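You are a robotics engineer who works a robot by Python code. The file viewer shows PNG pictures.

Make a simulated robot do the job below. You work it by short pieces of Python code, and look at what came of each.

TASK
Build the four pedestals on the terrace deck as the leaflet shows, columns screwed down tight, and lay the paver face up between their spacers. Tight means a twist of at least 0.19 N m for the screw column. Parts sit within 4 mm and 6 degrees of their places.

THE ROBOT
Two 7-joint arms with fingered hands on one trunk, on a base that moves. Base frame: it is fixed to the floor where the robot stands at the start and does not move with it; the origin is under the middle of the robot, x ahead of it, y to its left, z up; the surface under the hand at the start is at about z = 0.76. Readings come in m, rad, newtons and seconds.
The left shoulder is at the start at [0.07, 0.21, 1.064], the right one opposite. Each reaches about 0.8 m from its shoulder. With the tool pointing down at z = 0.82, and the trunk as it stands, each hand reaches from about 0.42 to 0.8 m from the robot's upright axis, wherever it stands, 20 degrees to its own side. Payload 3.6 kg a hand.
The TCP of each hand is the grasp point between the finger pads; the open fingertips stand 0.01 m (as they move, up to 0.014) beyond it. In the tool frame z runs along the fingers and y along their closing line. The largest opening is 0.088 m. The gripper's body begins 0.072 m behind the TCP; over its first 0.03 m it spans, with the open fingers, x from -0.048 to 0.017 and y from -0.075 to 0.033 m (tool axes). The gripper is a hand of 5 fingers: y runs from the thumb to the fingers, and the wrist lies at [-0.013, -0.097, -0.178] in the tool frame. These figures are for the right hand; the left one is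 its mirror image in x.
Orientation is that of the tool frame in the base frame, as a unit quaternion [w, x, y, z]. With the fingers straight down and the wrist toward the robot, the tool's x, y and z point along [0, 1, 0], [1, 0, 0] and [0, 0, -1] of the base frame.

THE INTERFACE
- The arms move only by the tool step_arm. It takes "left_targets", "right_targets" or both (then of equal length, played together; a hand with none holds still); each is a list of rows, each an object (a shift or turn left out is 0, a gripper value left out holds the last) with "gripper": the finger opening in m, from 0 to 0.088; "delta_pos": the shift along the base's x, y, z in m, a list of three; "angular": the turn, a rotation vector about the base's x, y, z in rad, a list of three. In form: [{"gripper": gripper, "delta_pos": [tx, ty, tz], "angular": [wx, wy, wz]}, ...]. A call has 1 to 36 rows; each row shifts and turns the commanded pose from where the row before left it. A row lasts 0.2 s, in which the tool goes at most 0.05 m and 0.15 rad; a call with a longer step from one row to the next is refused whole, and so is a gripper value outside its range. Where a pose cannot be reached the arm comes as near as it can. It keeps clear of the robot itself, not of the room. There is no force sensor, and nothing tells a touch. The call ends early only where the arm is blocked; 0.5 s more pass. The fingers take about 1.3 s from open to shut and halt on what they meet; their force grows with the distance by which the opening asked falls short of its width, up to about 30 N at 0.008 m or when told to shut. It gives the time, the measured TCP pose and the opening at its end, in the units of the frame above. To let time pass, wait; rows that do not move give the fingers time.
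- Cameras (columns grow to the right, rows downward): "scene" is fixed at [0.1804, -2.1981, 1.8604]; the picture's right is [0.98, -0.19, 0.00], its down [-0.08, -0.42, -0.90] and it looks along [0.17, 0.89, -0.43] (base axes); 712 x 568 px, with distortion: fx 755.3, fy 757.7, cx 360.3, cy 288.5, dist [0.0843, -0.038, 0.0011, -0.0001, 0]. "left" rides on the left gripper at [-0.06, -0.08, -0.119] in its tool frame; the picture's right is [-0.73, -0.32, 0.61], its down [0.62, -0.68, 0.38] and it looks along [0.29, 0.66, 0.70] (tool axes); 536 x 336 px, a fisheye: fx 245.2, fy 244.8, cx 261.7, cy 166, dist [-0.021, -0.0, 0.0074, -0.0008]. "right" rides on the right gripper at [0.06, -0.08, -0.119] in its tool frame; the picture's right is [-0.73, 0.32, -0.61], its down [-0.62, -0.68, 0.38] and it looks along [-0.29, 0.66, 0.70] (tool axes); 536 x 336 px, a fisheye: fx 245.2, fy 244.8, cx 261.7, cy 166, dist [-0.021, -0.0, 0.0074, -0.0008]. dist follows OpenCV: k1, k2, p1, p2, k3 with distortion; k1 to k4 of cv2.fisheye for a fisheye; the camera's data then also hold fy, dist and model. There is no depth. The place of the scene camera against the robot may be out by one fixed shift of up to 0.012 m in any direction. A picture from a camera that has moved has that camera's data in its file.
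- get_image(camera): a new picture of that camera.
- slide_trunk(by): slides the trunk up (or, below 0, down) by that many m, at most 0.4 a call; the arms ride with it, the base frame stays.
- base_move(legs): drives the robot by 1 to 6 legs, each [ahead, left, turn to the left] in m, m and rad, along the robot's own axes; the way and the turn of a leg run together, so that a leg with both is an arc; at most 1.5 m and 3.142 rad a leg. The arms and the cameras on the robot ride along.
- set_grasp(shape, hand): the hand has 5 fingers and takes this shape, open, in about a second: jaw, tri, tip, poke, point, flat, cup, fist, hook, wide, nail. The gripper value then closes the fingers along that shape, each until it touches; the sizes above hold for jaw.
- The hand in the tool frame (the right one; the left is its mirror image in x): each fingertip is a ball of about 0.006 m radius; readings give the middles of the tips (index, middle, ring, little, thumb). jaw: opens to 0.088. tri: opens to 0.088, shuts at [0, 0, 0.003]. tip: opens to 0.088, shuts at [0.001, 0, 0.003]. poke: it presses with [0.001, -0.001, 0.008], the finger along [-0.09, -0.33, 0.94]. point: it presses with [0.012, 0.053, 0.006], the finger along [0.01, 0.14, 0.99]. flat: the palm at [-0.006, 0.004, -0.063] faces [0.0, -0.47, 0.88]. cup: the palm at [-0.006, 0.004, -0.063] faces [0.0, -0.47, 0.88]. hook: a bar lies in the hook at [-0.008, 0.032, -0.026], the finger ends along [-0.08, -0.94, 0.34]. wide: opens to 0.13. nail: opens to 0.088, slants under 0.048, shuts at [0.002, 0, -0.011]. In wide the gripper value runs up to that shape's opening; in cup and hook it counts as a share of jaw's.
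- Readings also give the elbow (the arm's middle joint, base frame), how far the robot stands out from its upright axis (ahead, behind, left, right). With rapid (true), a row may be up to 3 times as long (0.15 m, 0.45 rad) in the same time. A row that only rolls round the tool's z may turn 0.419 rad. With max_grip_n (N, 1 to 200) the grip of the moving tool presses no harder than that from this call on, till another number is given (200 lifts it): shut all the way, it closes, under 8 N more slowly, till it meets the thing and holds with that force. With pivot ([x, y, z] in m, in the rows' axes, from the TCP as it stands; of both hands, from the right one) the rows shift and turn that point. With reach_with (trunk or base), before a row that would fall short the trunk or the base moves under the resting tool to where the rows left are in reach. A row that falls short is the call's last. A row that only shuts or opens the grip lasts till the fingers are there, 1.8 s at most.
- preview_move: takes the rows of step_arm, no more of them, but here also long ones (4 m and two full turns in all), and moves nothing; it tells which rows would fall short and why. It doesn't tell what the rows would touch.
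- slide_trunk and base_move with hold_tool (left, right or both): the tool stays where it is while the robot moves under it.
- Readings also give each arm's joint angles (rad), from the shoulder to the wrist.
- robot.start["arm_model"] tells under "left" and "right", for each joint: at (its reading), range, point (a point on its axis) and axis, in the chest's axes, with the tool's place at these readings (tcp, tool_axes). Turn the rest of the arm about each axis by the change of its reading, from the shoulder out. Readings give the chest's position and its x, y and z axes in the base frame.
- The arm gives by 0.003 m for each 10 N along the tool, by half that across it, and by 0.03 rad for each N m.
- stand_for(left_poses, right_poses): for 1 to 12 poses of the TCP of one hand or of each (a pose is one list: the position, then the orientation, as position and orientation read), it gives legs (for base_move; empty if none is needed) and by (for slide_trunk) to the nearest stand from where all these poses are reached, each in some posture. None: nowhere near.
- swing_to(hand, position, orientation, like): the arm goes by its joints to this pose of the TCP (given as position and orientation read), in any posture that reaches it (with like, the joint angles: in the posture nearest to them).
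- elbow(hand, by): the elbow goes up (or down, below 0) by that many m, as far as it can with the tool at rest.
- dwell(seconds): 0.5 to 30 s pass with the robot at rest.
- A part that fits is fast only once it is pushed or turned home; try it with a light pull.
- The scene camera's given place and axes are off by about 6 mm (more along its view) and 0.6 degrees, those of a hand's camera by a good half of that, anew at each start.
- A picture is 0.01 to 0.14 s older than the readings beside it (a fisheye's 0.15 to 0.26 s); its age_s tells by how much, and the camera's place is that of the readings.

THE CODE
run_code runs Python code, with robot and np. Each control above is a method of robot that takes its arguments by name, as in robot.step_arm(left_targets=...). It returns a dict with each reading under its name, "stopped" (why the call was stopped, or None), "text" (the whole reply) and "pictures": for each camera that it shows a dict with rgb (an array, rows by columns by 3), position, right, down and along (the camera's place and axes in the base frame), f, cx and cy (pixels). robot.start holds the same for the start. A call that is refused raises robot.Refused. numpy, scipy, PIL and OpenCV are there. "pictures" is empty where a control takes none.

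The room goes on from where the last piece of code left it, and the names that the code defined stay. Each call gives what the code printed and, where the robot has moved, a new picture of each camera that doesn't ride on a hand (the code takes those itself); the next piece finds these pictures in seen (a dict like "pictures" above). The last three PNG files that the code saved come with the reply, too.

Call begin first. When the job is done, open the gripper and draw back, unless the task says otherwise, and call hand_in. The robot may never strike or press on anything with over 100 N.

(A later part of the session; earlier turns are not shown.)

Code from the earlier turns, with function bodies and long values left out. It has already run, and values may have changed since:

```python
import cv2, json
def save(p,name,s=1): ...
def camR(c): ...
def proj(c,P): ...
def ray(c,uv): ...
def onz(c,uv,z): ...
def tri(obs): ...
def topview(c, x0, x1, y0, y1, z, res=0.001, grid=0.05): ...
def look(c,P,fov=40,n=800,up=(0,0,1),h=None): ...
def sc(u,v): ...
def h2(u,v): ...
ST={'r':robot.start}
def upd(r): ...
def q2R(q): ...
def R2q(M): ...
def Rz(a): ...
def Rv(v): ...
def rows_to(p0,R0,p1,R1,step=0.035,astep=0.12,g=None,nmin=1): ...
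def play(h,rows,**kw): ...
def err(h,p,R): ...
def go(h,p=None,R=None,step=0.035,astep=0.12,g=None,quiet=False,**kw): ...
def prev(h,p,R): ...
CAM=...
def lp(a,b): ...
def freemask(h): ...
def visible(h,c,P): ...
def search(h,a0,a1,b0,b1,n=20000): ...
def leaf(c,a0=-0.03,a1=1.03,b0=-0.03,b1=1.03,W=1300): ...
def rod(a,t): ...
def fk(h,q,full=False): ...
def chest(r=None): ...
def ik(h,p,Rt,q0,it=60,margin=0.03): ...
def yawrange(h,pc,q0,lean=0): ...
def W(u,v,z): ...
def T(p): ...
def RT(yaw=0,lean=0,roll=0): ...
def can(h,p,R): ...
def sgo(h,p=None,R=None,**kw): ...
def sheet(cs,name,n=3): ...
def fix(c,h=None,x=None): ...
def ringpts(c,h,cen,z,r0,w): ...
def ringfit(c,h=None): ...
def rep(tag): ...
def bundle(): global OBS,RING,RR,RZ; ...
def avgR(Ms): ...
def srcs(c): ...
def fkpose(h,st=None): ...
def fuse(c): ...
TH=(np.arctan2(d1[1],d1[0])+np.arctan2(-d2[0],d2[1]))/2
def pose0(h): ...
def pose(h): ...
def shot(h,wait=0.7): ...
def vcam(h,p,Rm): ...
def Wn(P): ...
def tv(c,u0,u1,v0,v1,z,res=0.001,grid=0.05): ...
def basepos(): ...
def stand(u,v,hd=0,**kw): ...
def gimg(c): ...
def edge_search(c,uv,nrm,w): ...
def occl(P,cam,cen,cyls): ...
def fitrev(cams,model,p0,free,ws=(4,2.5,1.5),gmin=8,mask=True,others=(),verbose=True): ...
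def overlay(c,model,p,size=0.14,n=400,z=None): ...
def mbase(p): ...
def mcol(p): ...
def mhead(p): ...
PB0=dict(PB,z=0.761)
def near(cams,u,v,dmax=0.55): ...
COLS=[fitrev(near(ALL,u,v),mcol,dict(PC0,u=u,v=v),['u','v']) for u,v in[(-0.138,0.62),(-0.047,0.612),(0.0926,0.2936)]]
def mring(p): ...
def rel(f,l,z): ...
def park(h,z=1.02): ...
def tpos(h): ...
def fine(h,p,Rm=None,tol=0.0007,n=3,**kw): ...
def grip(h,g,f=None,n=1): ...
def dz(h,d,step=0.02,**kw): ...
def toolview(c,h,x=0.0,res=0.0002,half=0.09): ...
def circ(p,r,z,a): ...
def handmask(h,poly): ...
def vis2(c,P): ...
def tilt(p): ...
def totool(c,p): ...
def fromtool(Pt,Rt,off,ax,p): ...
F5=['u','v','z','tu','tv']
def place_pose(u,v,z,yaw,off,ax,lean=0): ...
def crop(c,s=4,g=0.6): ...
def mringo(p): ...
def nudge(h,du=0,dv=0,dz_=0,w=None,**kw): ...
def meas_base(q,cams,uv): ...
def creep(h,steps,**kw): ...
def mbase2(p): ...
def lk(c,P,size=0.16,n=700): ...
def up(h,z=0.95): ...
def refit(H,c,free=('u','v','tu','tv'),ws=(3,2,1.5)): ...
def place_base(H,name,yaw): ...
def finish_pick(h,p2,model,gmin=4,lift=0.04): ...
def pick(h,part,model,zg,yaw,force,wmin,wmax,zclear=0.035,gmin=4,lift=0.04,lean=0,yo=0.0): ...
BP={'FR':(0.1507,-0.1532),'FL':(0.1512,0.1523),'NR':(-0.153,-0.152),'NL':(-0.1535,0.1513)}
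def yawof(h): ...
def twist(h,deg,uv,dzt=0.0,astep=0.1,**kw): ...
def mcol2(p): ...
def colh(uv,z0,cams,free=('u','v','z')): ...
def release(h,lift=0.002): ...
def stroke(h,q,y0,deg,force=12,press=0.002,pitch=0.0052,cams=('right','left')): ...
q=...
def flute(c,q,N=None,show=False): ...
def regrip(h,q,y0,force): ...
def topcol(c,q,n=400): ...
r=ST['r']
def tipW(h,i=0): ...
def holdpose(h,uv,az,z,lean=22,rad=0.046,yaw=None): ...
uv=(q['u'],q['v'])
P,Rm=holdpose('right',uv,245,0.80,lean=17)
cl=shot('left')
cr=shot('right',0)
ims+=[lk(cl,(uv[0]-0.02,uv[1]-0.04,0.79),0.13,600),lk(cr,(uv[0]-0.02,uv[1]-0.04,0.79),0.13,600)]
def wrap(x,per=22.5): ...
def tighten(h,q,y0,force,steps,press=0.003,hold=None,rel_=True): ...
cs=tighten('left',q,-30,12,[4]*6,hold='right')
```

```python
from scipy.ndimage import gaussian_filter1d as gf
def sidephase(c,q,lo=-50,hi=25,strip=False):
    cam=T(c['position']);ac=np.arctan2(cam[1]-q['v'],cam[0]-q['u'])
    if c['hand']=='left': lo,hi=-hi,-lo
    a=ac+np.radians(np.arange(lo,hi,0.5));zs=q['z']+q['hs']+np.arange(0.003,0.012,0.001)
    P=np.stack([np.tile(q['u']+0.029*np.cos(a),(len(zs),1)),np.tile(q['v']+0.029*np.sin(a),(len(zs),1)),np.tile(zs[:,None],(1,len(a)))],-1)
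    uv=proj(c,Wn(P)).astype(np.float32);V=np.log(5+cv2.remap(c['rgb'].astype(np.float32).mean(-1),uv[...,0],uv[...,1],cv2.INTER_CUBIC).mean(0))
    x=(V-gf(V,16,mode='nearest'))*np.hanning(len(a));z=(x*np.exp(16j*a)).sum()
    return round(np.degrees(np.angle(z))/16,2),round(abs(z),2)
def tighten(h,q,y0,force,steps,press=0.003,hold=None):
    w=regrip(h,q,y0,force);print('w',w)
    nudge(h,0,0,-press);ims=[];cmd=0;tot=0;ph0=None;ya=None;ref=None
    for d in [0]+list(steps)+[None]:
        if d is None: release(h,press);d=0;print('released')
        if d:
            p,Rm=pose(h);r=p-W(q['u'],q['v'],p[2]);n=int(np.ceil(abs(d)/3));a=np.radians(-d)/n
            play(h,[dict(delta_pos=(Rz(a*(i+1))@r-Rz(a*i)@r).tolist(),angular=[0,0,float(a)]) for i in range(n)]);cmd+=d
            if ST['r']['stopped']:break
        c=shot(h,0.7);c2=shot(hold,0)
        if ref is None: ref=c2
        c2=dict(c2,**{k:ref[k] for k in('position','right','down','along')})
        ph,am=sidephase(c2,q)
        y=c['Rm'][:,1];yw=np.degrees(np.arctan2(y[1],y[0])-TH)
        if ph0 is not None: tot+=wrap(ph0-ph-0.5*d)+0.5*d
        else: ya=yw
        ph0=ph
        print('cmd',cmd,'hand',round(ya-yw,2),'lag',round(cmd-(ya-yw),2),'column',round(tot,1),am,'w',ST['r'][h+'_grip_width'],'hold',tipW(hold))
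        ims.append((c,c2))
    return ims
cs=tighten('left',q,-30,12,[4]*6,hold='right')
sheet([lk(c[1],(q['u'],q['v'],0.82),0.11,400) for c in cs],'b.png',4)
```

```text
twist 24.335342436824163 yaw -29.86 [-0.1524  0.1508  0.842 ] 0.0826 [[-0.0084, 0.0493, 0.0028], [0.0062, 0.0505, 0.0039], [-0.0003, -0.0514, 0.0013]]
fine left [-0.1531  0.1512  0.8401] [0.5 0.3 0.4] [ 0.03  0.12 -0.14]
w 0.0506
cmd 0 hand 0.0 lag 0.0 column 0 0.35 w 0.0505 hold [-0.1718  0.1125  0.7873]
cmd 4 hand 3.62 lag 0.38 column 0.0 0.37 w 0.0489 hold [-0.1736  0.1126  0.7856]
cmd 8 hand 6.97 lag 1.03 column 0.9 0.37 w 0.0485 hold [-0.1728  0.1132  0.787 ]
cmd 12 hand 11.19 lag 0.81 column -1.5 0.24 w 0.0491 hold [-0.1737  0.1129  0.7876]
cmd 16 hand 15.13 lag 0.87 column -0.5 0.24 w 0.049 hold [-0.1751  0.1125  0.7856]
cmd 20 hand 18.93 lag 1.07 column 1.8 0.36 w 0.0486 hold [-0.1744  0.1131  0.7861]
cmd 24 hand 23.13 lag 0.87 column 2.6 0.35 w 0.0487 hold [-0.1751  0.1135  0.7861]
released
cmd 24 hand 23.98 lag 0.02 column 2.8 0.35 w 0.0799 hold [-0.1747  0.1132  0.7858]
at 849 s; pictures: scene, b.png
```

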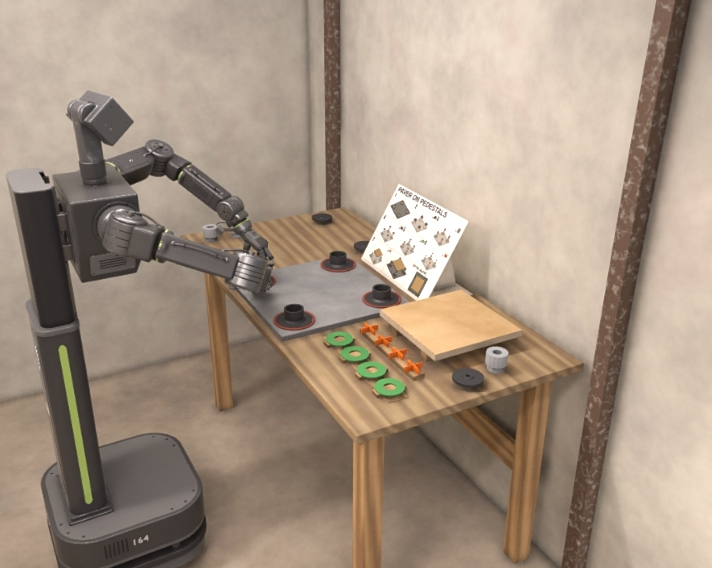

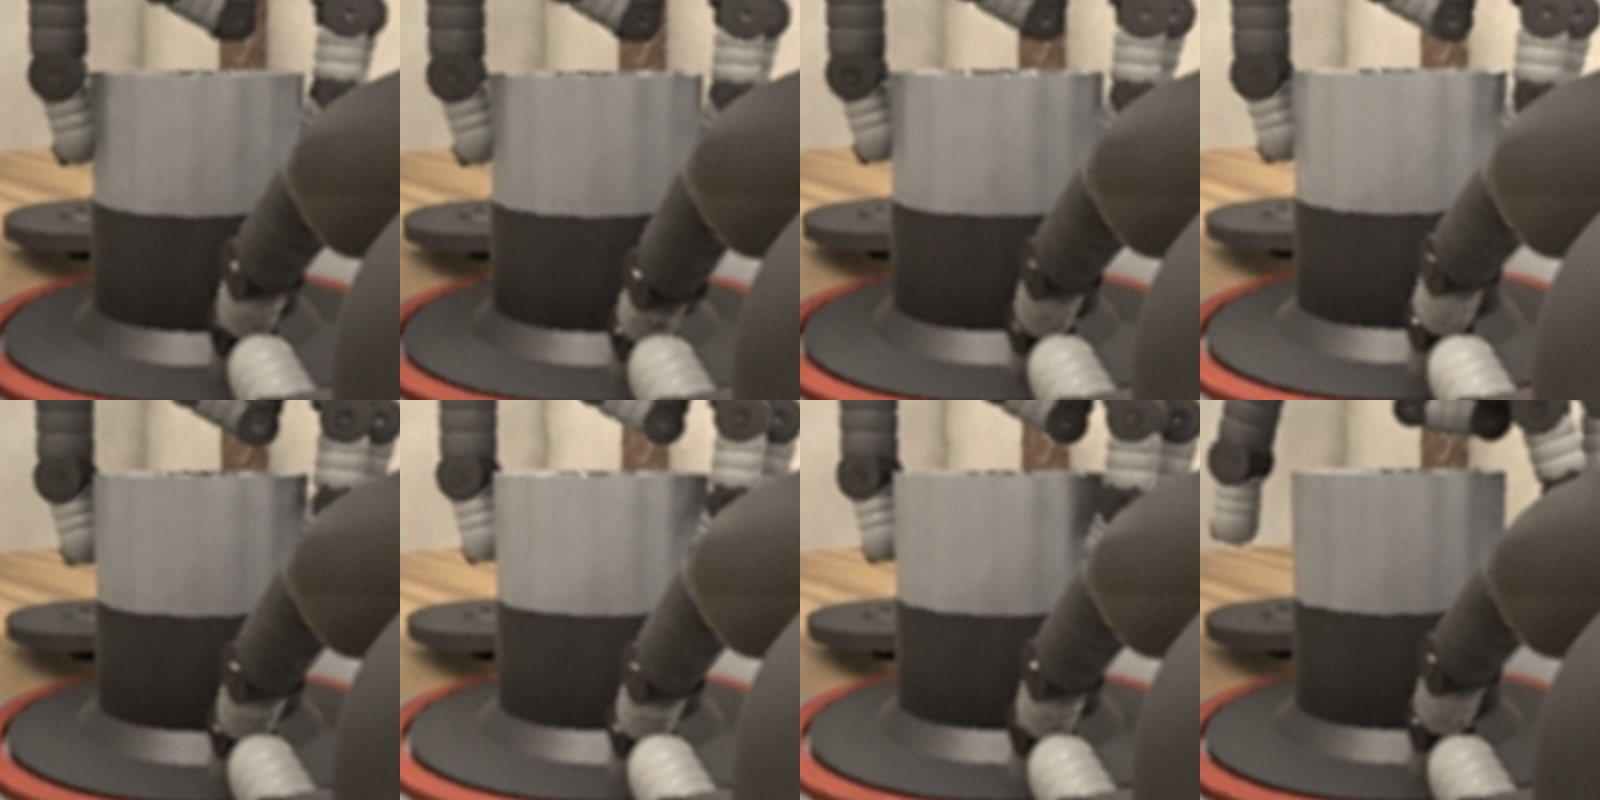

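```python
def unhold(h,uv,az,lean=17):
    dz(h,0.016,0.004)
    P,Rm=holdpose(h,uv,az,0.85,lean=lean,rad=0.085);go(h,P,Rm,step=0.012,quiet=True)
    P,Rm=holdpose(h,uv,az,0.96,lean=lean,rad=0.14);sgo(h,P,Rm,step=0.02)
unhold('right',uv,245)
dz('left',0.028,0.004);dz('left',0.05,0.015)
cl=shot('left');COLP={}
COLP['NL']=colh(uv,0.8035,[cl],free=('u','v'))
save(lk(cl,(uv[0],uv[1],0.83),0.16,600),'b.png')
up('left',0.97);park('right')
sgo('left',rel(0.54,0.22,0.97),RT(0))
stand(-0.62,0.36)
H=pick('left',COLS[1],mcol,0.800,0,12,0.046,0.064,yo=0.0015)
if H: save(overlay(H['c'],mcol,H['q'],0.12,700),'a.png')
```

```text
right at [ 0.2902 -0.08    0.9431] err mm [0.9 1.2 1.7] deg [ 0.1 -0.4 -0. ] grip 0.0 t 856.2
{'u': -0.1519, 'v': 0.1527, 'n': 140, 'med': 0.3624}
right at [ 0.3932 -0.3627  1.021 ] err mm [ 0.8 -0.  -1. ] deg [-0.2  0.1  0. ] grip 0.0 t 864.4
left at [0.2821 0.209  0.9724] err mm [ 0.5  1.8 -2.4] deg [0.  0.  0.1] grip 0.0799 t 866.7
base [-0.62   0.362  0.526]
left at [0.267  0.5854 0.8848] err mm [-1.7 -2.4  0.2] deg [ 0.1 -0.2  0.1] grip 0.0799 t 870.9
{'u': -0.0486, 'v': 0.6125, 'n': 130, 'med': 0.3116}
fine left [-0.0482  0.6123  0.835 ] [-1.8 -0.4 -0. ] [0.2  0.08 0.02]
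fine left [-0.0496  0.6122  0.8002] [-0.5  0.1 -0.2] [-0.23  0.05  0.01]
{'u': -0.0483, 'v': 0.6119, 'n': 81, 'med': 0.3292}
grip 0.0502 [[-0.0073, 0.0321, 0.0035], [0.0083, 0.0317, 0.0032], [0.0193, -0.0055, -0.0505], [0.0304, -0.0068, -0.0549], [0.0, -0.0322, 0.0023]]
{'u': -0.0493, 'v': 0.6114, 'n': 81, 'med': 0.2854}
{'u': -0.0491, 'v': 0.613, 'tu': -0.0004, 'tv': -0.0028, 'n': 88, 'med': 0.2271}
in hand [-0.0013  0.0006  0.0378] [0.0002 0.0005 0.0378] [-0.0236 -0.0015 -0.9997] tilt [-0.24 -1.58] w 0.0504
at 887 s; pictures: scene, b.png, a.png
```

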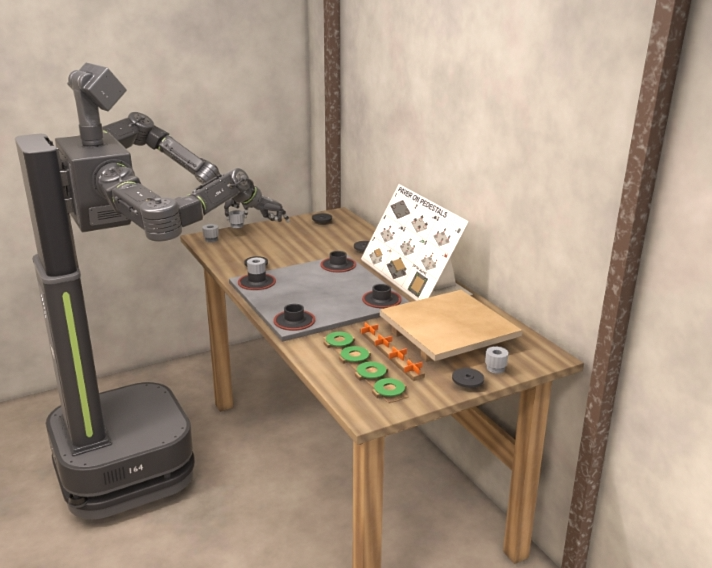

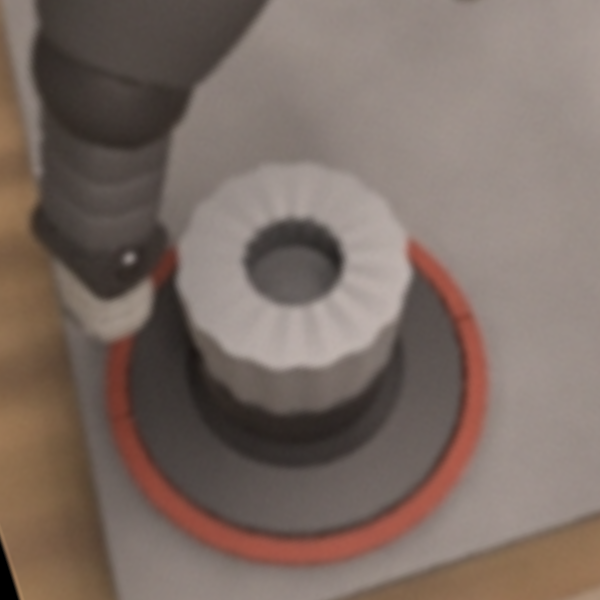

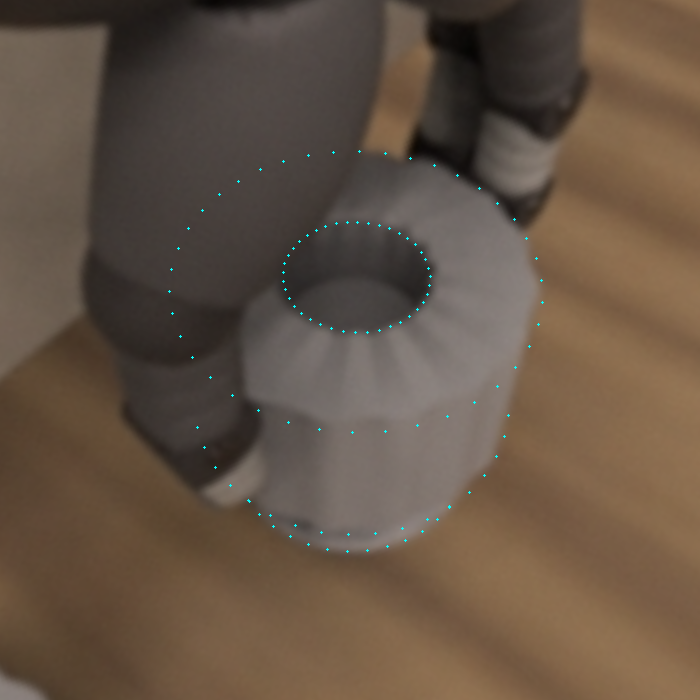

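```python
def watchpose(h,uv,rot,z=0.85):
    s_=1 if h=='right' else -1
    d=Rz(np.radians(rot))@[0.083,-0.171,0];return W(uv[0]+d[0],uv[1]+s_*d[1],z),RT(s_*(50+rot),30)
def other(h): return 'left' if h=='right' else 'right'
def sidecheck(cw,q,bq,zs=(0.0035,0.007,0.0105)):
    # lateral offset (m, along the view's right) of stub against collar, from silhouettes
    cam=T(cw['position']);d=np.array([bq['u'],bq['v']])-cam[:2];d/=np.linalg.norm(d);rt=np.array([d[1],-d[0]])
    def edges(cen,r,zz):
        out=[]
        for sgn in(-1,1):
            P=np.array([[*(np.array(cen)+sgn*r*rt),z] for z in zz]);e=proj(cw,Wn(P));n=proj(cw,Wn(P+np.r_[rt*0.001,0]))-e;k=np.linalg.norm(n,axis=1);n/=k[:,None]
            s,g=edge_search(cw,e,n,3);out.append(np.median(s/k))
        return out
    cen=(bq['u'],bq['v']);a=edges(cen,0.024,q['z']+np.array(zs));b_=edges(cen,0.0297,0.7795+np.array([0.028,0.032,0.036]));c_=edges(cen,0.029,q['z']+np.array([0.022,0.025]))
    print('side: stub',np.round(a,2),'body',np.round(c_,2),'collar',np.round(b_,2),'dir',rt.round(2));return (np.mean(a)-np.mean(b_))*1e-3,rt
def col_over(H,name,yaw,rot):
    h=H['h'];o=other(h);u,v=BP[name]
    P,Rm=place_pose(u,v,0.88,yaw,H['off'],H['ax'])
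    if not sgo(h,P,Rm):return
    P,Rm=watchpose(o,(u,v),rot,0.95)
    if not sgo(o,P,Rm):return
    P,Rm=watchpose(o,(u,v),rot,0.85)
    if not sgo(o,P,Rm,step=0.015):return
    P,Rm=place_pose(u,v,0.828,yaw,H['off'],H['ax']);sgo(h,P,Rm,step=0.008);fine(h,P,Rm)
    cw=shot(o);c=shot(h,0)
    q0=fromtool(c['P'],c['Rm'],H['off'],H['ax'],H['q'])
    q=fitrev([c,cw],mcol,q0,F5,mask=vis2,gmin=4,ws=(3,2,1.5));print('tilt',tilt(q),totool(c,q))
    bq=fitrev([c,cw],mbase2,dict(PB0,u=u,v=v,z=0.7795),['u','v','z'],mask=vis2,gmin=3,ws=(2.5,1.5),others=[((q['u'],q['v']),mcol(q)[1])])
    sidecheck(cw,q,bq)
    sheet([overlay(cw,mcol,q,0.13,600,z=0.835),overlay(c,mcol,q,0.13,600,z=0.835),lk(cw,(u,v,0.83),0.13,600)],'b.png',3);save(np.hstack([cw['rgb'],c['rgb']]),'a.png',1.5)
    return q,bq
H['off']=np.array([-0.0008,0.0008,0.0378]);H['ax']=np.array([-0.005,0,-1.0])
up('left',0.96);sgo('left',rel(0.53,0.14,0.96),RT(10))
stand(-0.62,0.03);stand(-0.385,0.03)
q,bq=col_over(H,'FL',20,-30)
```

```text
left at [0.2567 0.4692 0.9598] err mm [0.  0.2 0.2] deg [ 0.4 -0.2  0.2] grip 0.0504 t 889.5
base [-0.619  0.033  0.698]
base [-0.385  0.031 -0.563]
left at [0.5915 0.2021 0.9179] err mm [ 1.   1.9 -0.1] deg [0.2 0.1 0. ] grip 0.0501 t 895.7
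right at [0.6338 0.02   0.9498] err mm [ 3.6 -1.2  0.2] deg [ 0.3 -0.1  0.1] grip 0.0 t 898.0
right at [0.6405 0.0183 0.8519] err mm [-3.   0.4 -1.9] deg [-0.3 -0.1  0.2] grip 0.0 t 899.9
left at [0.5915 0.2071 0.8652] err mm [ 1.  -3.1  0.6] deg [-0.1  0.1  0. ] grip 0.0511 t 901.7
fine left [0.1508 0.1523 0.867 ] [-0.9  0.4 -1.2] [-0.29 -0.06  0.08]
{'u': 0.1509, 'v': 0.152, 'z': 0.8289, 'tu': 0.0007, 'tv': -0.0013, 'n': 201, 'med': 0.2946}
tilt [ 0.42 -0.75] (array([-0.0002, -0.    ,  0.0379]), array([-0.0151,  0.0048, -0.9999]))
{'u': 0.1511, 'v': 0.1517, 'z': 0.7797, 'n': 164, 'med': 0.3338}
side: stub [0.36 0.8 ] body [ 1.96 -0.53] collar [ 0.01 -0.52] dir [ 0.76 -0.66]
at 906 s; pictures: scene, b.png, a.png
```

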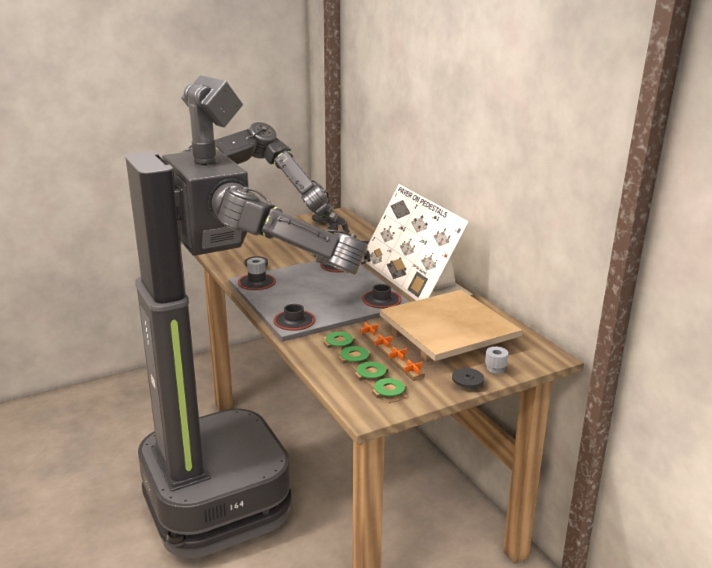

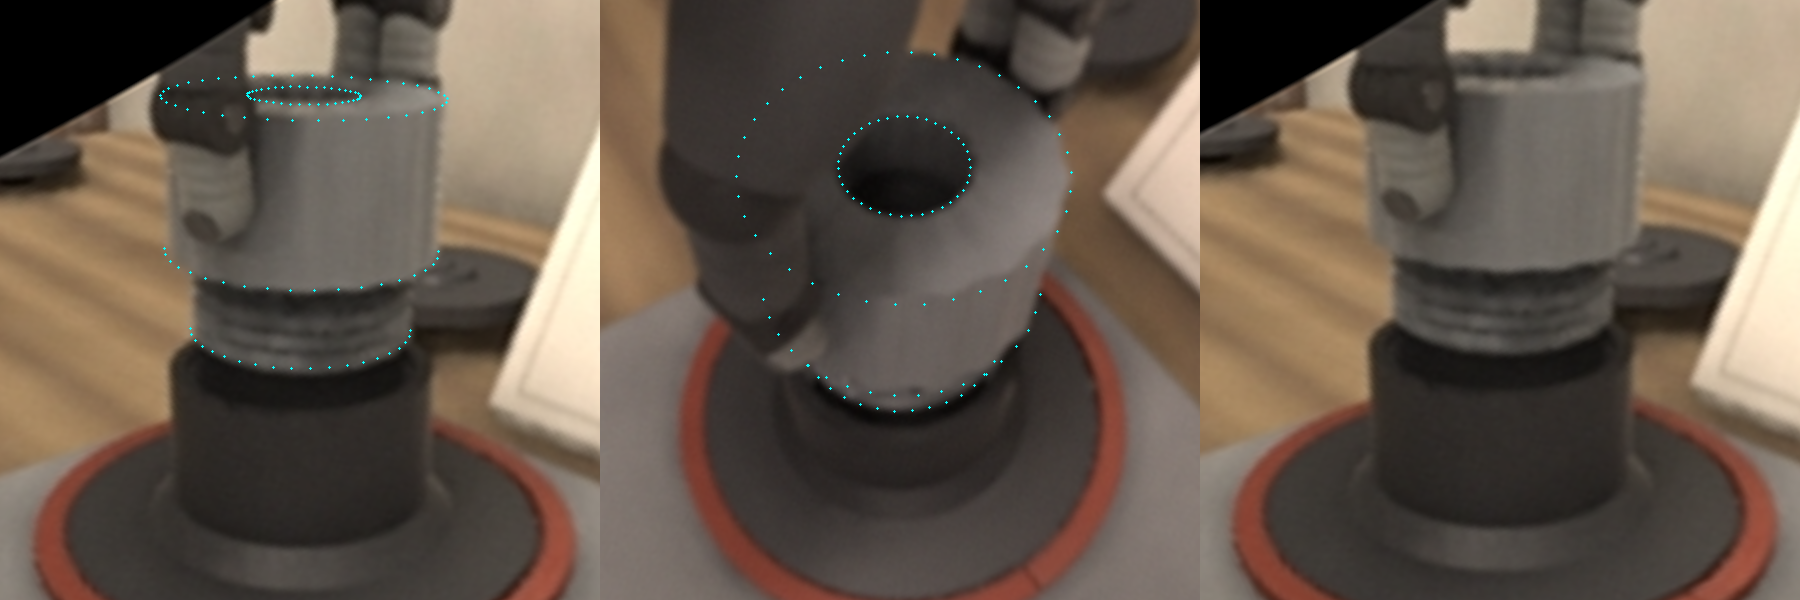

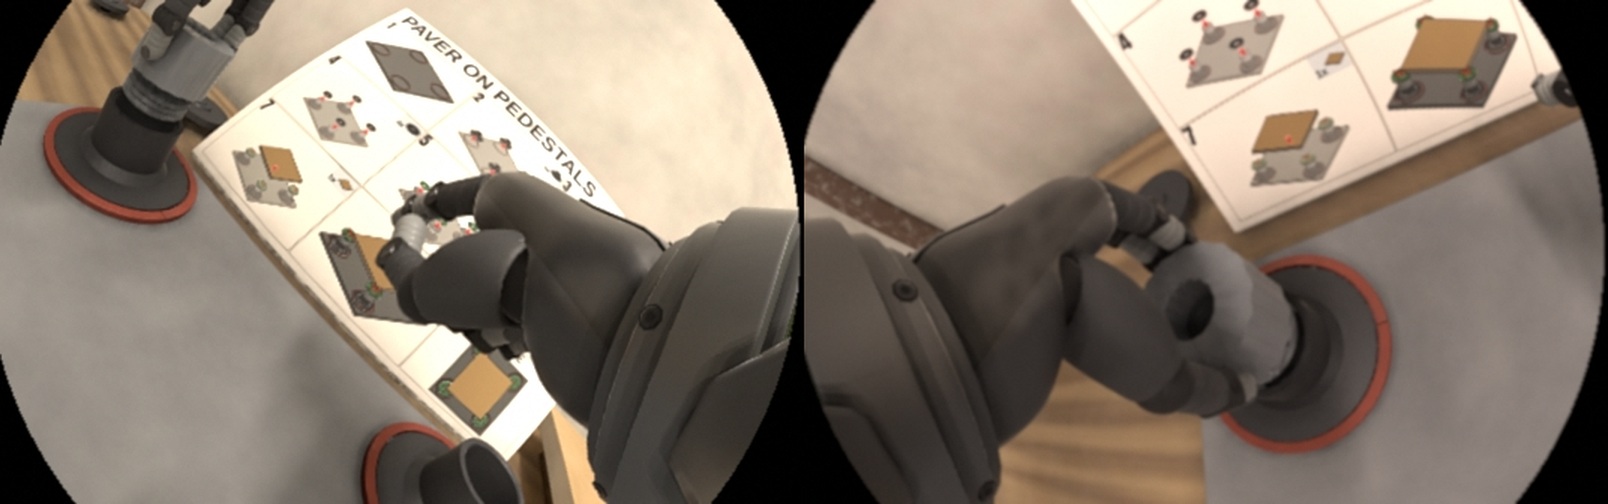

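```python
def start_col(H,bq,corr,y0=20,deg=110,yb=30):
    h=H['h'];o=other(h);uv=(bq['u'],bq['v'])
    rem=tpos(h)[2]-H['off'][2]-0.818
    nudge(h,corr[0],corr[1],-rem/3);creep(h,[-rem/3,-rem/3,-0.002])
    cw=shot(o,0.5);ims=[lk(cw,(*uv,0.83),0.13,520)]
    if not twist(h,-deg,uv,-0.001):return
    cw=shot(o,0.5);ims.append(lk(cw,(*uv,0.83),0.13,520))
    release(h,0.002);twist(h,yb-yawof(h),uv,0,astep=0.14)
    cw=shot(o,0.5);c=shot(h,0);q=colh(uv,0.8175,[cw,c]);ims.append(lk(cw,(*uv,0.83),0.13,520))
    sheet(ims,'b.png',3);return q
q=start_col(H,bq,(-0.0005,0.0004))
```

```text
dz -0.003727335153027922 [0.1509 0.1525 0.8587] 0.0511 [0.004, 0.0032, -0.0548, -0.0588, 0.0032]
 dz -0.003727335153027922 [0.1503 0.1524 0.8553] 0.0511 [0.004, 0.0032, -0.0548, -0.0588, 0.0032]
 dz -0.002 [0.1505 0.1524 0.8552] 0.0507 [0.0028, 0.0032, -0.0548, -0.0588, 0.0033]
twist -110 yaw -89.74 [0.1515 0.1525 0.8535] 0.0507 [[-0.0079, 0.0322, 0.0028], [0.0077, 0.0306, 0.0029], [0.001, -0.0318, 0.0034]]
twist 119.75107687682615 yaw 29.77 [0.1504 0.1507 0.8525] 0.082 [[-0.0078, 0.049, 0.0023], [0.0074, 0.0494, 0.0027], [0.0003, -0.0508, 0.0009]]
{'u': 0.1509, 'v': 0.1497, 'z': 0.8178, 'n': 180, 'med': 0.251}
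at 927 s; pictures: scene, b.png
```

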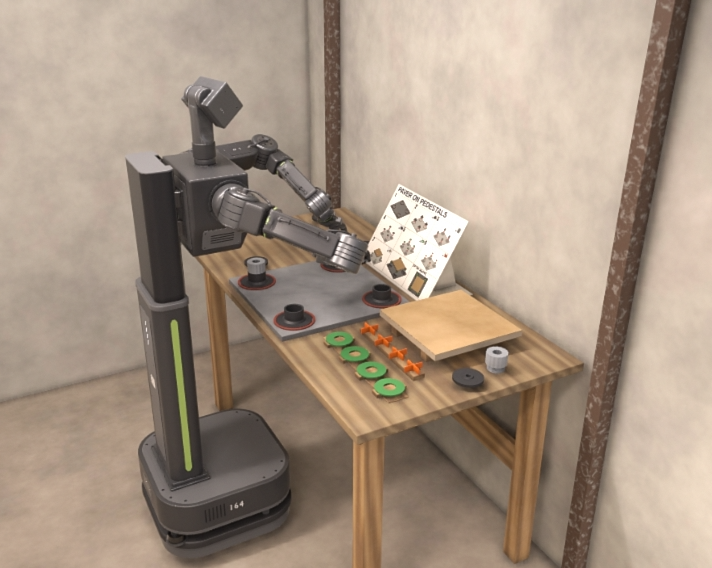

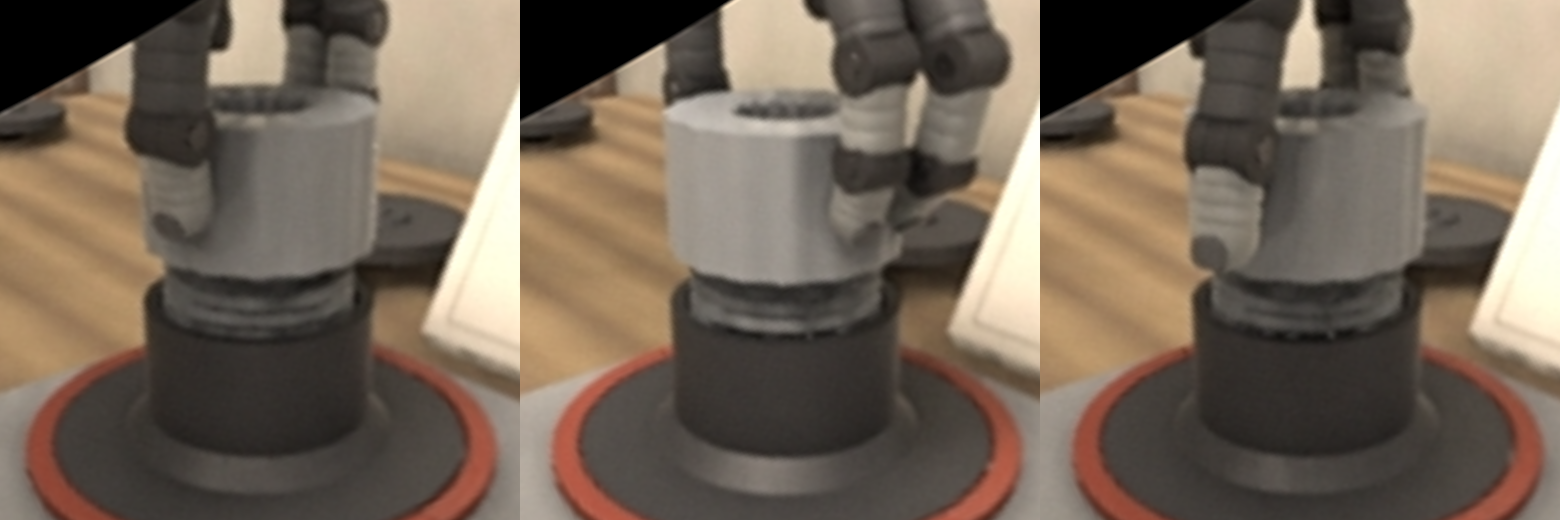

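```python
import io,contextlib
def screwdown(h,q,y0,deg,nmax=13):
    o=other(h);ims=[];zs=[q['z']]
    for i in range(nmax):
        buf=io.StringIO()
        with contextlib.redirect_stdout(buf): q2=stroke(h,q,y0,deg,pitch=0.004,press=0.0025,cams=(o,h))
        if q2 is None or 'STOP' in buf.getvalue(): print(buf.getvalue());break
        print(i,round(q2['u'],4),round(q2['v'],4),'z',round(q2['z'],4),round(q2['med'],2));ims.append(lk(q2['cs'][0],(q['u'],q['v'],0.82),0.12,390))
        if np.hypot(q2['u']-q['u'],q2['v']-q['v'])>0.004: print('jump');break
        q2['u']=(q2['u']+q['u'])/2;q2['v']=(q2['v']+q['v'])/2;q=q2;zs.append(q['z'])
        if len(zs)>=4 and zs[-4]-zs[-1]<0.0012: print('no more travel');break
        if len(zs)>=2 and max(zs[-2:])<0.8042: print('seated');break
    sheet(ims,'b.png',4);return q
q=screwdown('left',q,30,120)
```

```text
0 0.1516 0.1494 z 0.8162 0.25
1 0.1529 0.1496 z 0.8148 0.24
2 0.1529 0.1492 z 0.8137 0.23
3 0.153 0.1504 z 0.8126 0.25
4 0.1522 0.1503 z 0.8103 0.25
5 0.1528 0.1499 z 0.81 0.24
6 0.1517 0.1496 z 0.8083 0.28
7 0.1523 0.1495 z 0.8071 0.24
8 0.1535 0.151 z 0.8055 0.24
9 0.1524 0.1504 z 0.8046 0.21
10 0.1527 0.1502 z 0.8035 0.24
11 0.1536 0.1507 z 0.8033 0.28
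seated
at 1159 s; pictures: scene, b.png
```

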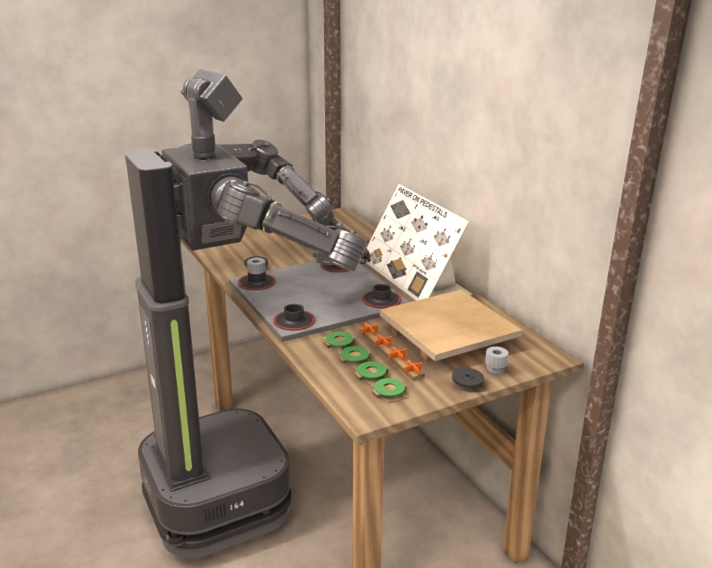

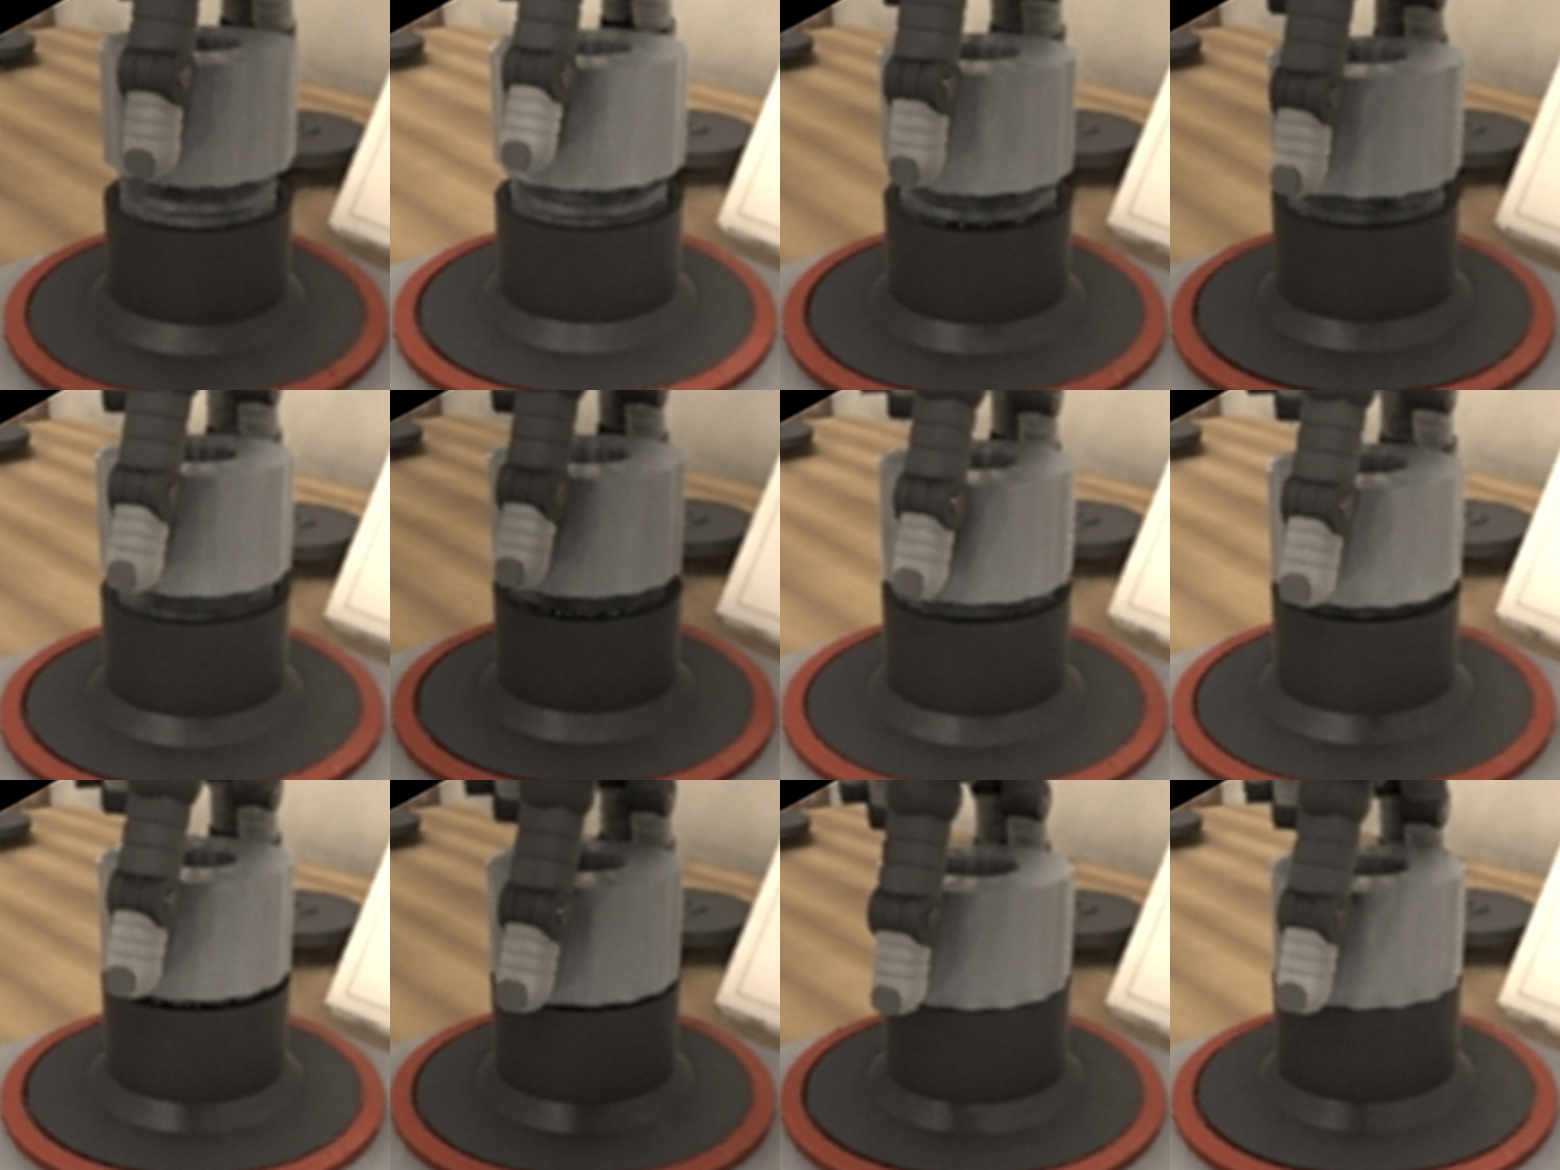

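```python
def hold(h,uv,az,lean=17):
    P,Rm=holdpose(h,uv,az,0.84,lean=lean,rad=0.08)
    if not sgo(h,P,Rm,step=0.015):return False
    P,Rm=holdpose(h,uv,az,0.80,lean=lean)
    if not sgo(h,P,Rm,step=0.006):return False
    fine(h,P,Rm,tol=0.001)
    for d in(-0.005,-0.005,-0.004,-0.003,-0.003):
        nudge(h,0,0,d);upd(robot.dwell(seconds=0.5))
    print(tpos(h),tipW(h),ST['r'][h+'_fingertips'][0]);return True
uv=(q['u'],q['v']+0.0008);q['v']=uv[1]
twist('left',-30-yawof('left'),uv,0,astep=0.12)
if hold('right',uv,240):
    cs=tighten('left',q,-30,12,[4]*7,hold='right')
    sheet([lk(c[0],(q['u']-0.01,q['v']-0.02,0.82),0.15,400) for c in (cs[0],cs[3],cs[-2],cs[-1])]+[lk(c[1],(q['u'],q['v'],0.82),0.11,400) for c in (cs[0],cs[3],cs[-2],cs[-1])],'b.png',4)
```

```text
twist -59.88424906325981 yaw -29.83 [0.1492 0.1515 0.8373] 0.0874 [[-0.007, 0.0486, 0.003], [0.0064, 0.0501, 0.003], [0.0001, -0.0501, 0.0013]]
right at [0.5762 0.0751 0.8209] err mm [ 1.9 -1.7  3.8] deg [-0.1  0.3 -0.3] grip 0.0 t 1163.7
right at [0.5869 0.1049 0.7882] err mm [-1.3  1.7 -3.5] deg [-0.2 -0.4 -0.2] grip 0.0 t 1165.8
fine right [0.1147 0.0625 0.784 ] [-0.2 -0.5  0.7] [-0.    0.09 -0.16]
[0.1151 0.0637 0.768 ] [0.1303 0.1149 0.7862] [0.0123, 0.0551, -0.0012]
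fine left [0.1524 0.1534 0.8408] [ 0.2 -1.5 -0.5] [-0.03 -0.    0.04]
w 0.0554
cmd 0 hand 0.0 lag 0.0 column 0 0.71 w 0.0578 hold [0.129  0.1129 0.7864]
cmd 4 hand 3.36 lag 0.64 column 0.0 0.63 w 0.0574 hold [0.1297 0.1136 0.7863]
cmd 8 hand 7.1 lag 0.9 column -0.8 0.44 w 0.0556 hold [0.1291 0.1142 0.7866]
cmd 12 hand 11.28 lag 0.72 column 3.8 0.63 w 0.056 hold [0.1294 0.1136 0.7865]
cmd 16 hand 14.99 lag 1.01 column 5.8 0.6 w 0.0568 hold [0.1294 0.1136 0.7865]
cmd 20 hand 19.2 lag 0.8 column 4.1 0.4 w 0.0568 hold [0.1287 0.1149 0.7868]
cmd 24 hand 22.93 lag 1.07 column 4.3 0.4 w 0.0559 hold [0.1288 0.1141 0.7859]
cmd 28 hand 27.17 lag 0.83 column 4.3 0.59 w 0.0551 hold [0.1296 0.1138 0.7866]
released
cmd 28 hand 27.69 lag 0.31 column 7.4 0.74 w 0.0827 hold [0.1293 0.1123 0.7853]
at 1201 s; pictures: scene, b.png
```

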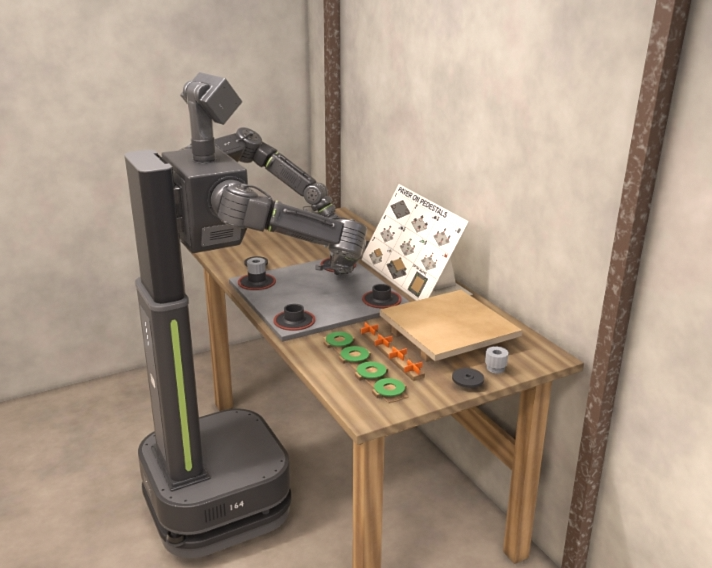

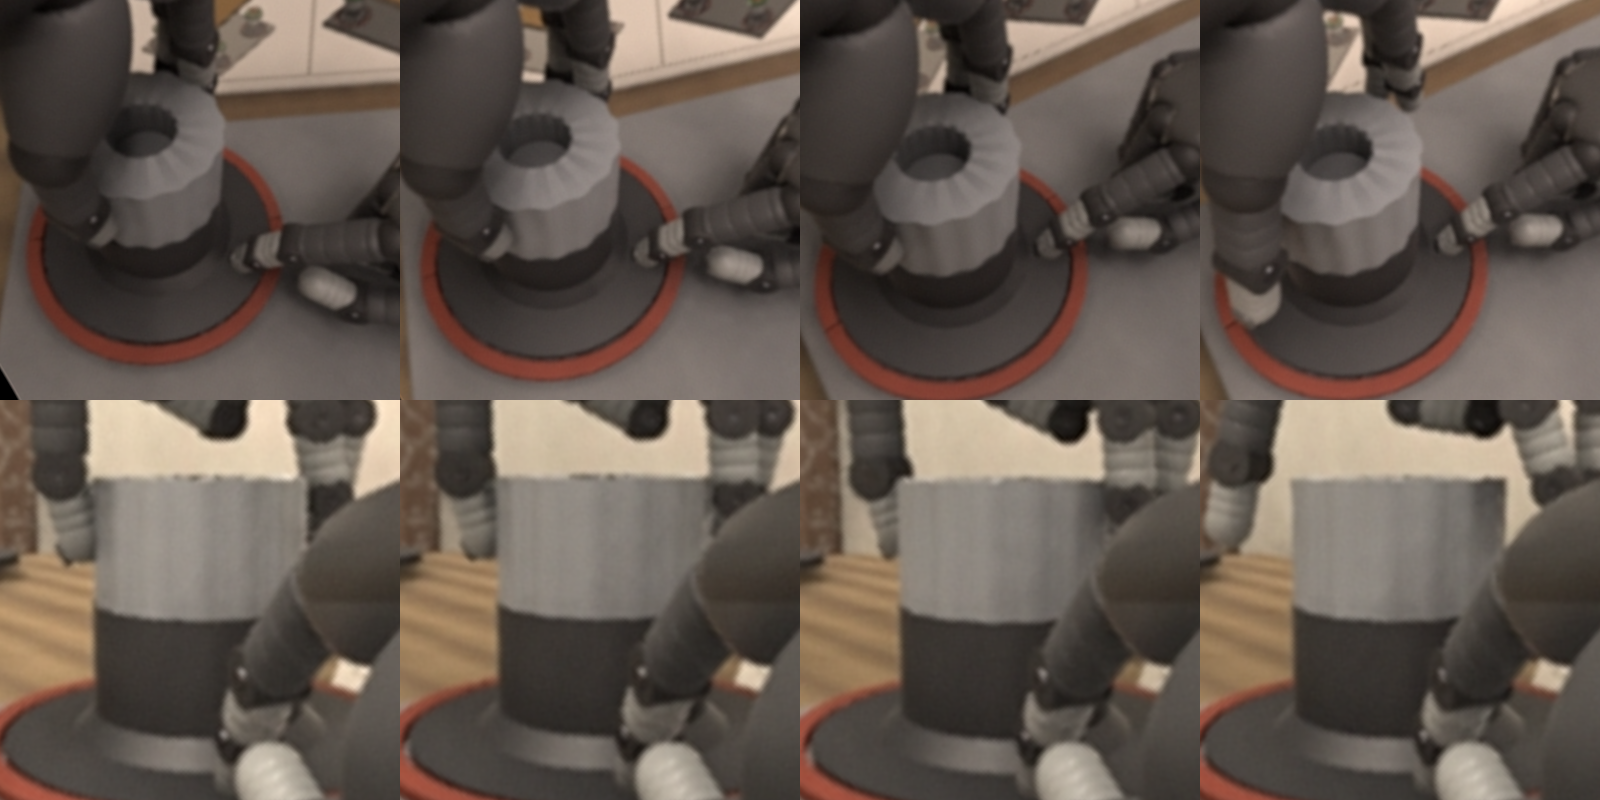

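```python
def mhole(p): return [(p['rh'],p['z']+p['h'],'all')],[]
def crosscheck(cs,q):
    ims=[]
    for c,c2 in cs:
        qq=fitrev([c],mhole,q,['u','v'],mask=vis2,gmin=4,ws=(4,2,1.5),verbose=False);print(flute(c,qq,16));ims.append(topcol(c,qq,320))
    sheet(ims,'a.png',5)
crosscheck(cs,q)
```

```text
[ 4.29 10.42 -9.91  1.27]
[  4.2   20.68 -10.98   1.51]
[ 2.32 29.7  10.68  1.59]
[-2.73 21.92  5.65  1.47]
[-3.9  28.49  3.64  1.42]
[-5.47 45.11  4.29  1.53]
[-7.37 41.63  3.61  1.43]
[-8.61 24.37  3.92  1.25]
[-6.44 17.22  5.9   1.85]
at 1201 s; pictures: a.png
```

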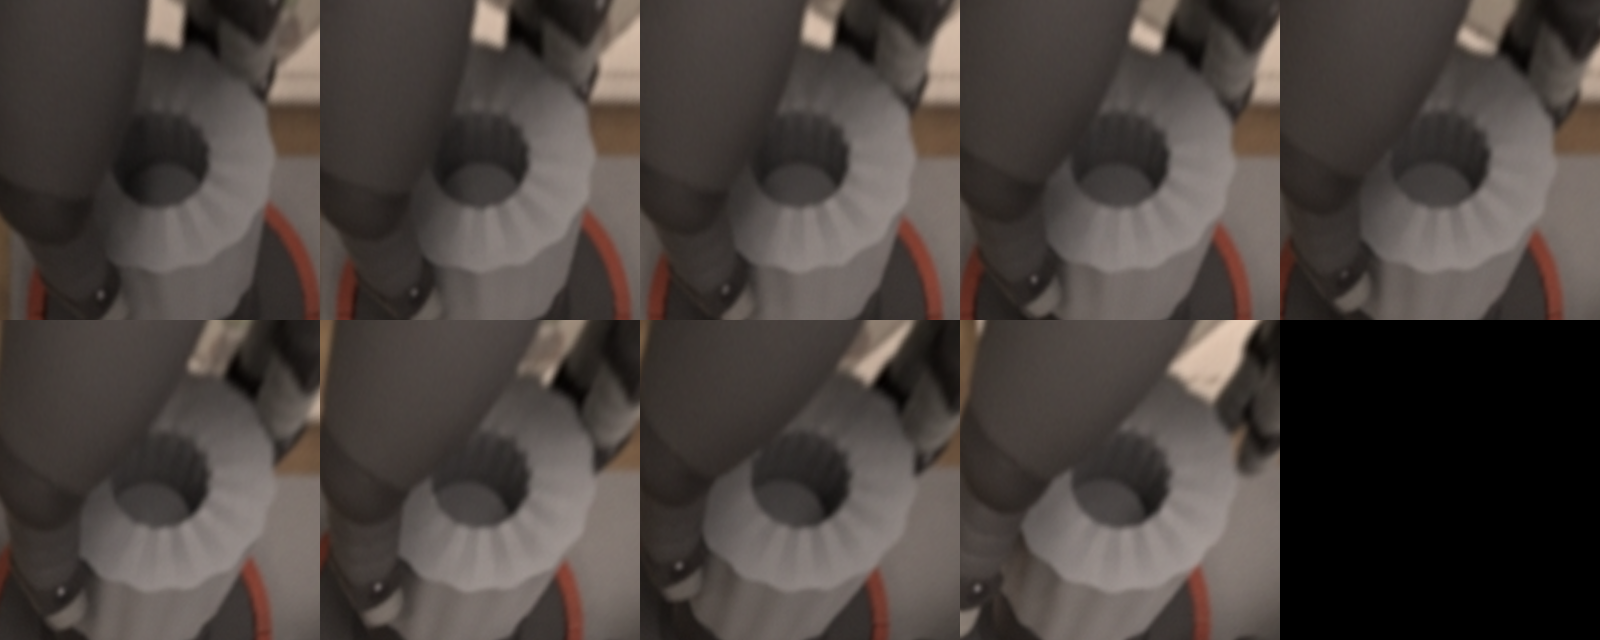

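```python
unhold('right',uv,240)
dz('left',0.028,0.004);dz('left',0.05,0.015)
cl=shot('left');COLP['FL']=colh(uv,0.8035,[cl],free=('u','v'))
up('left',0.98);park('right')
sgo('left',rel(0.54,0.22,0.98),RT(0))
stand(-0.70,0.03);stand(-0.70,0.38)
H=pick('left',COLS[0],mcol,0.800,0,12,0.046,0.064,yo=0.0015)
if H:
    p3=fitrev([H['c']],mcol,fromtool(H['c']['P'],H['c']['Rm'],H['off'],np.array([0,0,-1.]),H['q']),['u','v'],mask=vis2,gmin=4,ws=(3,2,1.5));o,a=totool(H['c'],p3)
    H['off']=(H['off']+o)/2;H['ax']=np.array([-0.006,0,-1.0]);print(H['off'])
    up('left',0.97);sgo('left',rel(0.53,0.14,0.97),RT(10))
    stand(-0.69,-0.275)
    q,bq=col_over(H,'NR',20,-10)
```

```text
right at [0.5644 0.0135 0.9465] err mm [ 0.6  1.2 -2.2] deg [-0.1  0.1  0.3] grip 0.0807 t 1206.3
{'u': 0.1519, 'v': 0.151, 'n': 145, 'med': 0.2598}
right at [ 0.6755 -0.2809  1.0178] err mm [-3.3  0.4  2.2] deg [-0.2 -0.4  0.1] grip 0.0807 t 1214.0
left at [0.5699 0.2962 0.9789] err mm [ 1.1 -1.4  1.1] deg [-0.2 -0.2  0.1] grip 0.0827 t 1217.0
base [-0.706  0.029 -1.021]
base [-0.703  0.375 -0.219]
left at [0.1613 0.5574 0.8865] err mm [ 3.   0.6 -1.5] deg [-0.1 -0.1 -0.1] grip 0.0827 t 1223.2
{'u': -0.1528, 'v': 0.6186, 'n': 135, 'med': 0.2918}
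fine left [-0.1548  0.6191  0.8343] [ 0.6 -0.3  0.7] [ 0.04  0.11 -0.18]
fine left [-0.154   0.6188  0.8007] [-0.3 -0.3 -0.7] [ 0.02  0.01 -0.21]
{'u': -0.1523, 'v': 0.6183, 'n': 81, 'med': 0.285}
grip 0.0513 [[-0.0073, 0.0312, 0.0032], [0.0076, 0.0318, 0.0028], [0.0215, -0.0057, -0.0517], [0.0304, -0.0053, -0.0559], [-0.0003, -0.0327, 0.0038]]
{'u': -0.1543, 'v': 0.6186, 'n': 83, 'med': 0.3428}
{'u': -0.1523, 'v': 0.6194, 'tu': -0.0015, 'tv': 0.0005, 'n': 82, 'med': 0.2084}
in hand [-0.0002 -0.      0.0382] [-0.0003  0.0006  0.0382] [ 0.0056 -0.0164 -0.9999] tilt [-0.87  0.28] w 0.0513
{'u': -0.153, 'v': 0.6197, 'n': 81, 'med': 0.2239}
[-0.0001  0.0003  0.0382]
left at [0.1785 0.4535 0.97  ] err mm [-1.3 -2.1  0. ] deg [-0.  -0.2  0. ] grip 0.051 t 1242.5
base [-0.684 -0.251  0.641]
left at [ 0.3919 -0.1786  0.9153] err mm [2.2 1.1 2.9] deg [-0.2 -0.2 -0.1] grip 0.051 t 1247.4
right at [ 0.4989 -0.3373  0.9483] err mm [-0.   0.8  1.7] deg [ 0.  -0.2  0.2] grip 0.0807 t 1249.7
right at [ 0.4996 -0.3363  0.8503] err mm [-0.7 -0.3 -0.3] deg [0.1 0.3 0.1] grip 0.0807 t 1251.9
left at [ 0.3954 -0.1769  0.8699] err mm [-1.4 -0.6 -3.7] deg [-0.1 -0.1  0. ] grip 0.0515 t 1253.7
fine left [-0.1527 -0.1512  0.8675] [-0.5 -0.7 -1.3] [-0.07 -0.2   0.05]
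{'u': -0.1543, 'v': -0.1515, 'z': 0.8296, 'tu': 0.0001, 'tv': -0.0006, 'n': 200, 'med': 0.2356}
tilt [ 0.05 -0.34] (array([ 0.0003, -0.0008,  0.0377]), array([-0.0085, -0.0031, -1.    ]))
{'u': -0.1536, 'v': -0.153, 'z': 0.7804, 'n': 160, 'med': 0.414}
side: stub [ 0.12 -0.61] body [-0.51 -0.21] collar [ 0.21 -0.3 ] dir [ 0.93 -0.37]
at 1258 s; pictures: scene, b.png, a.png
```

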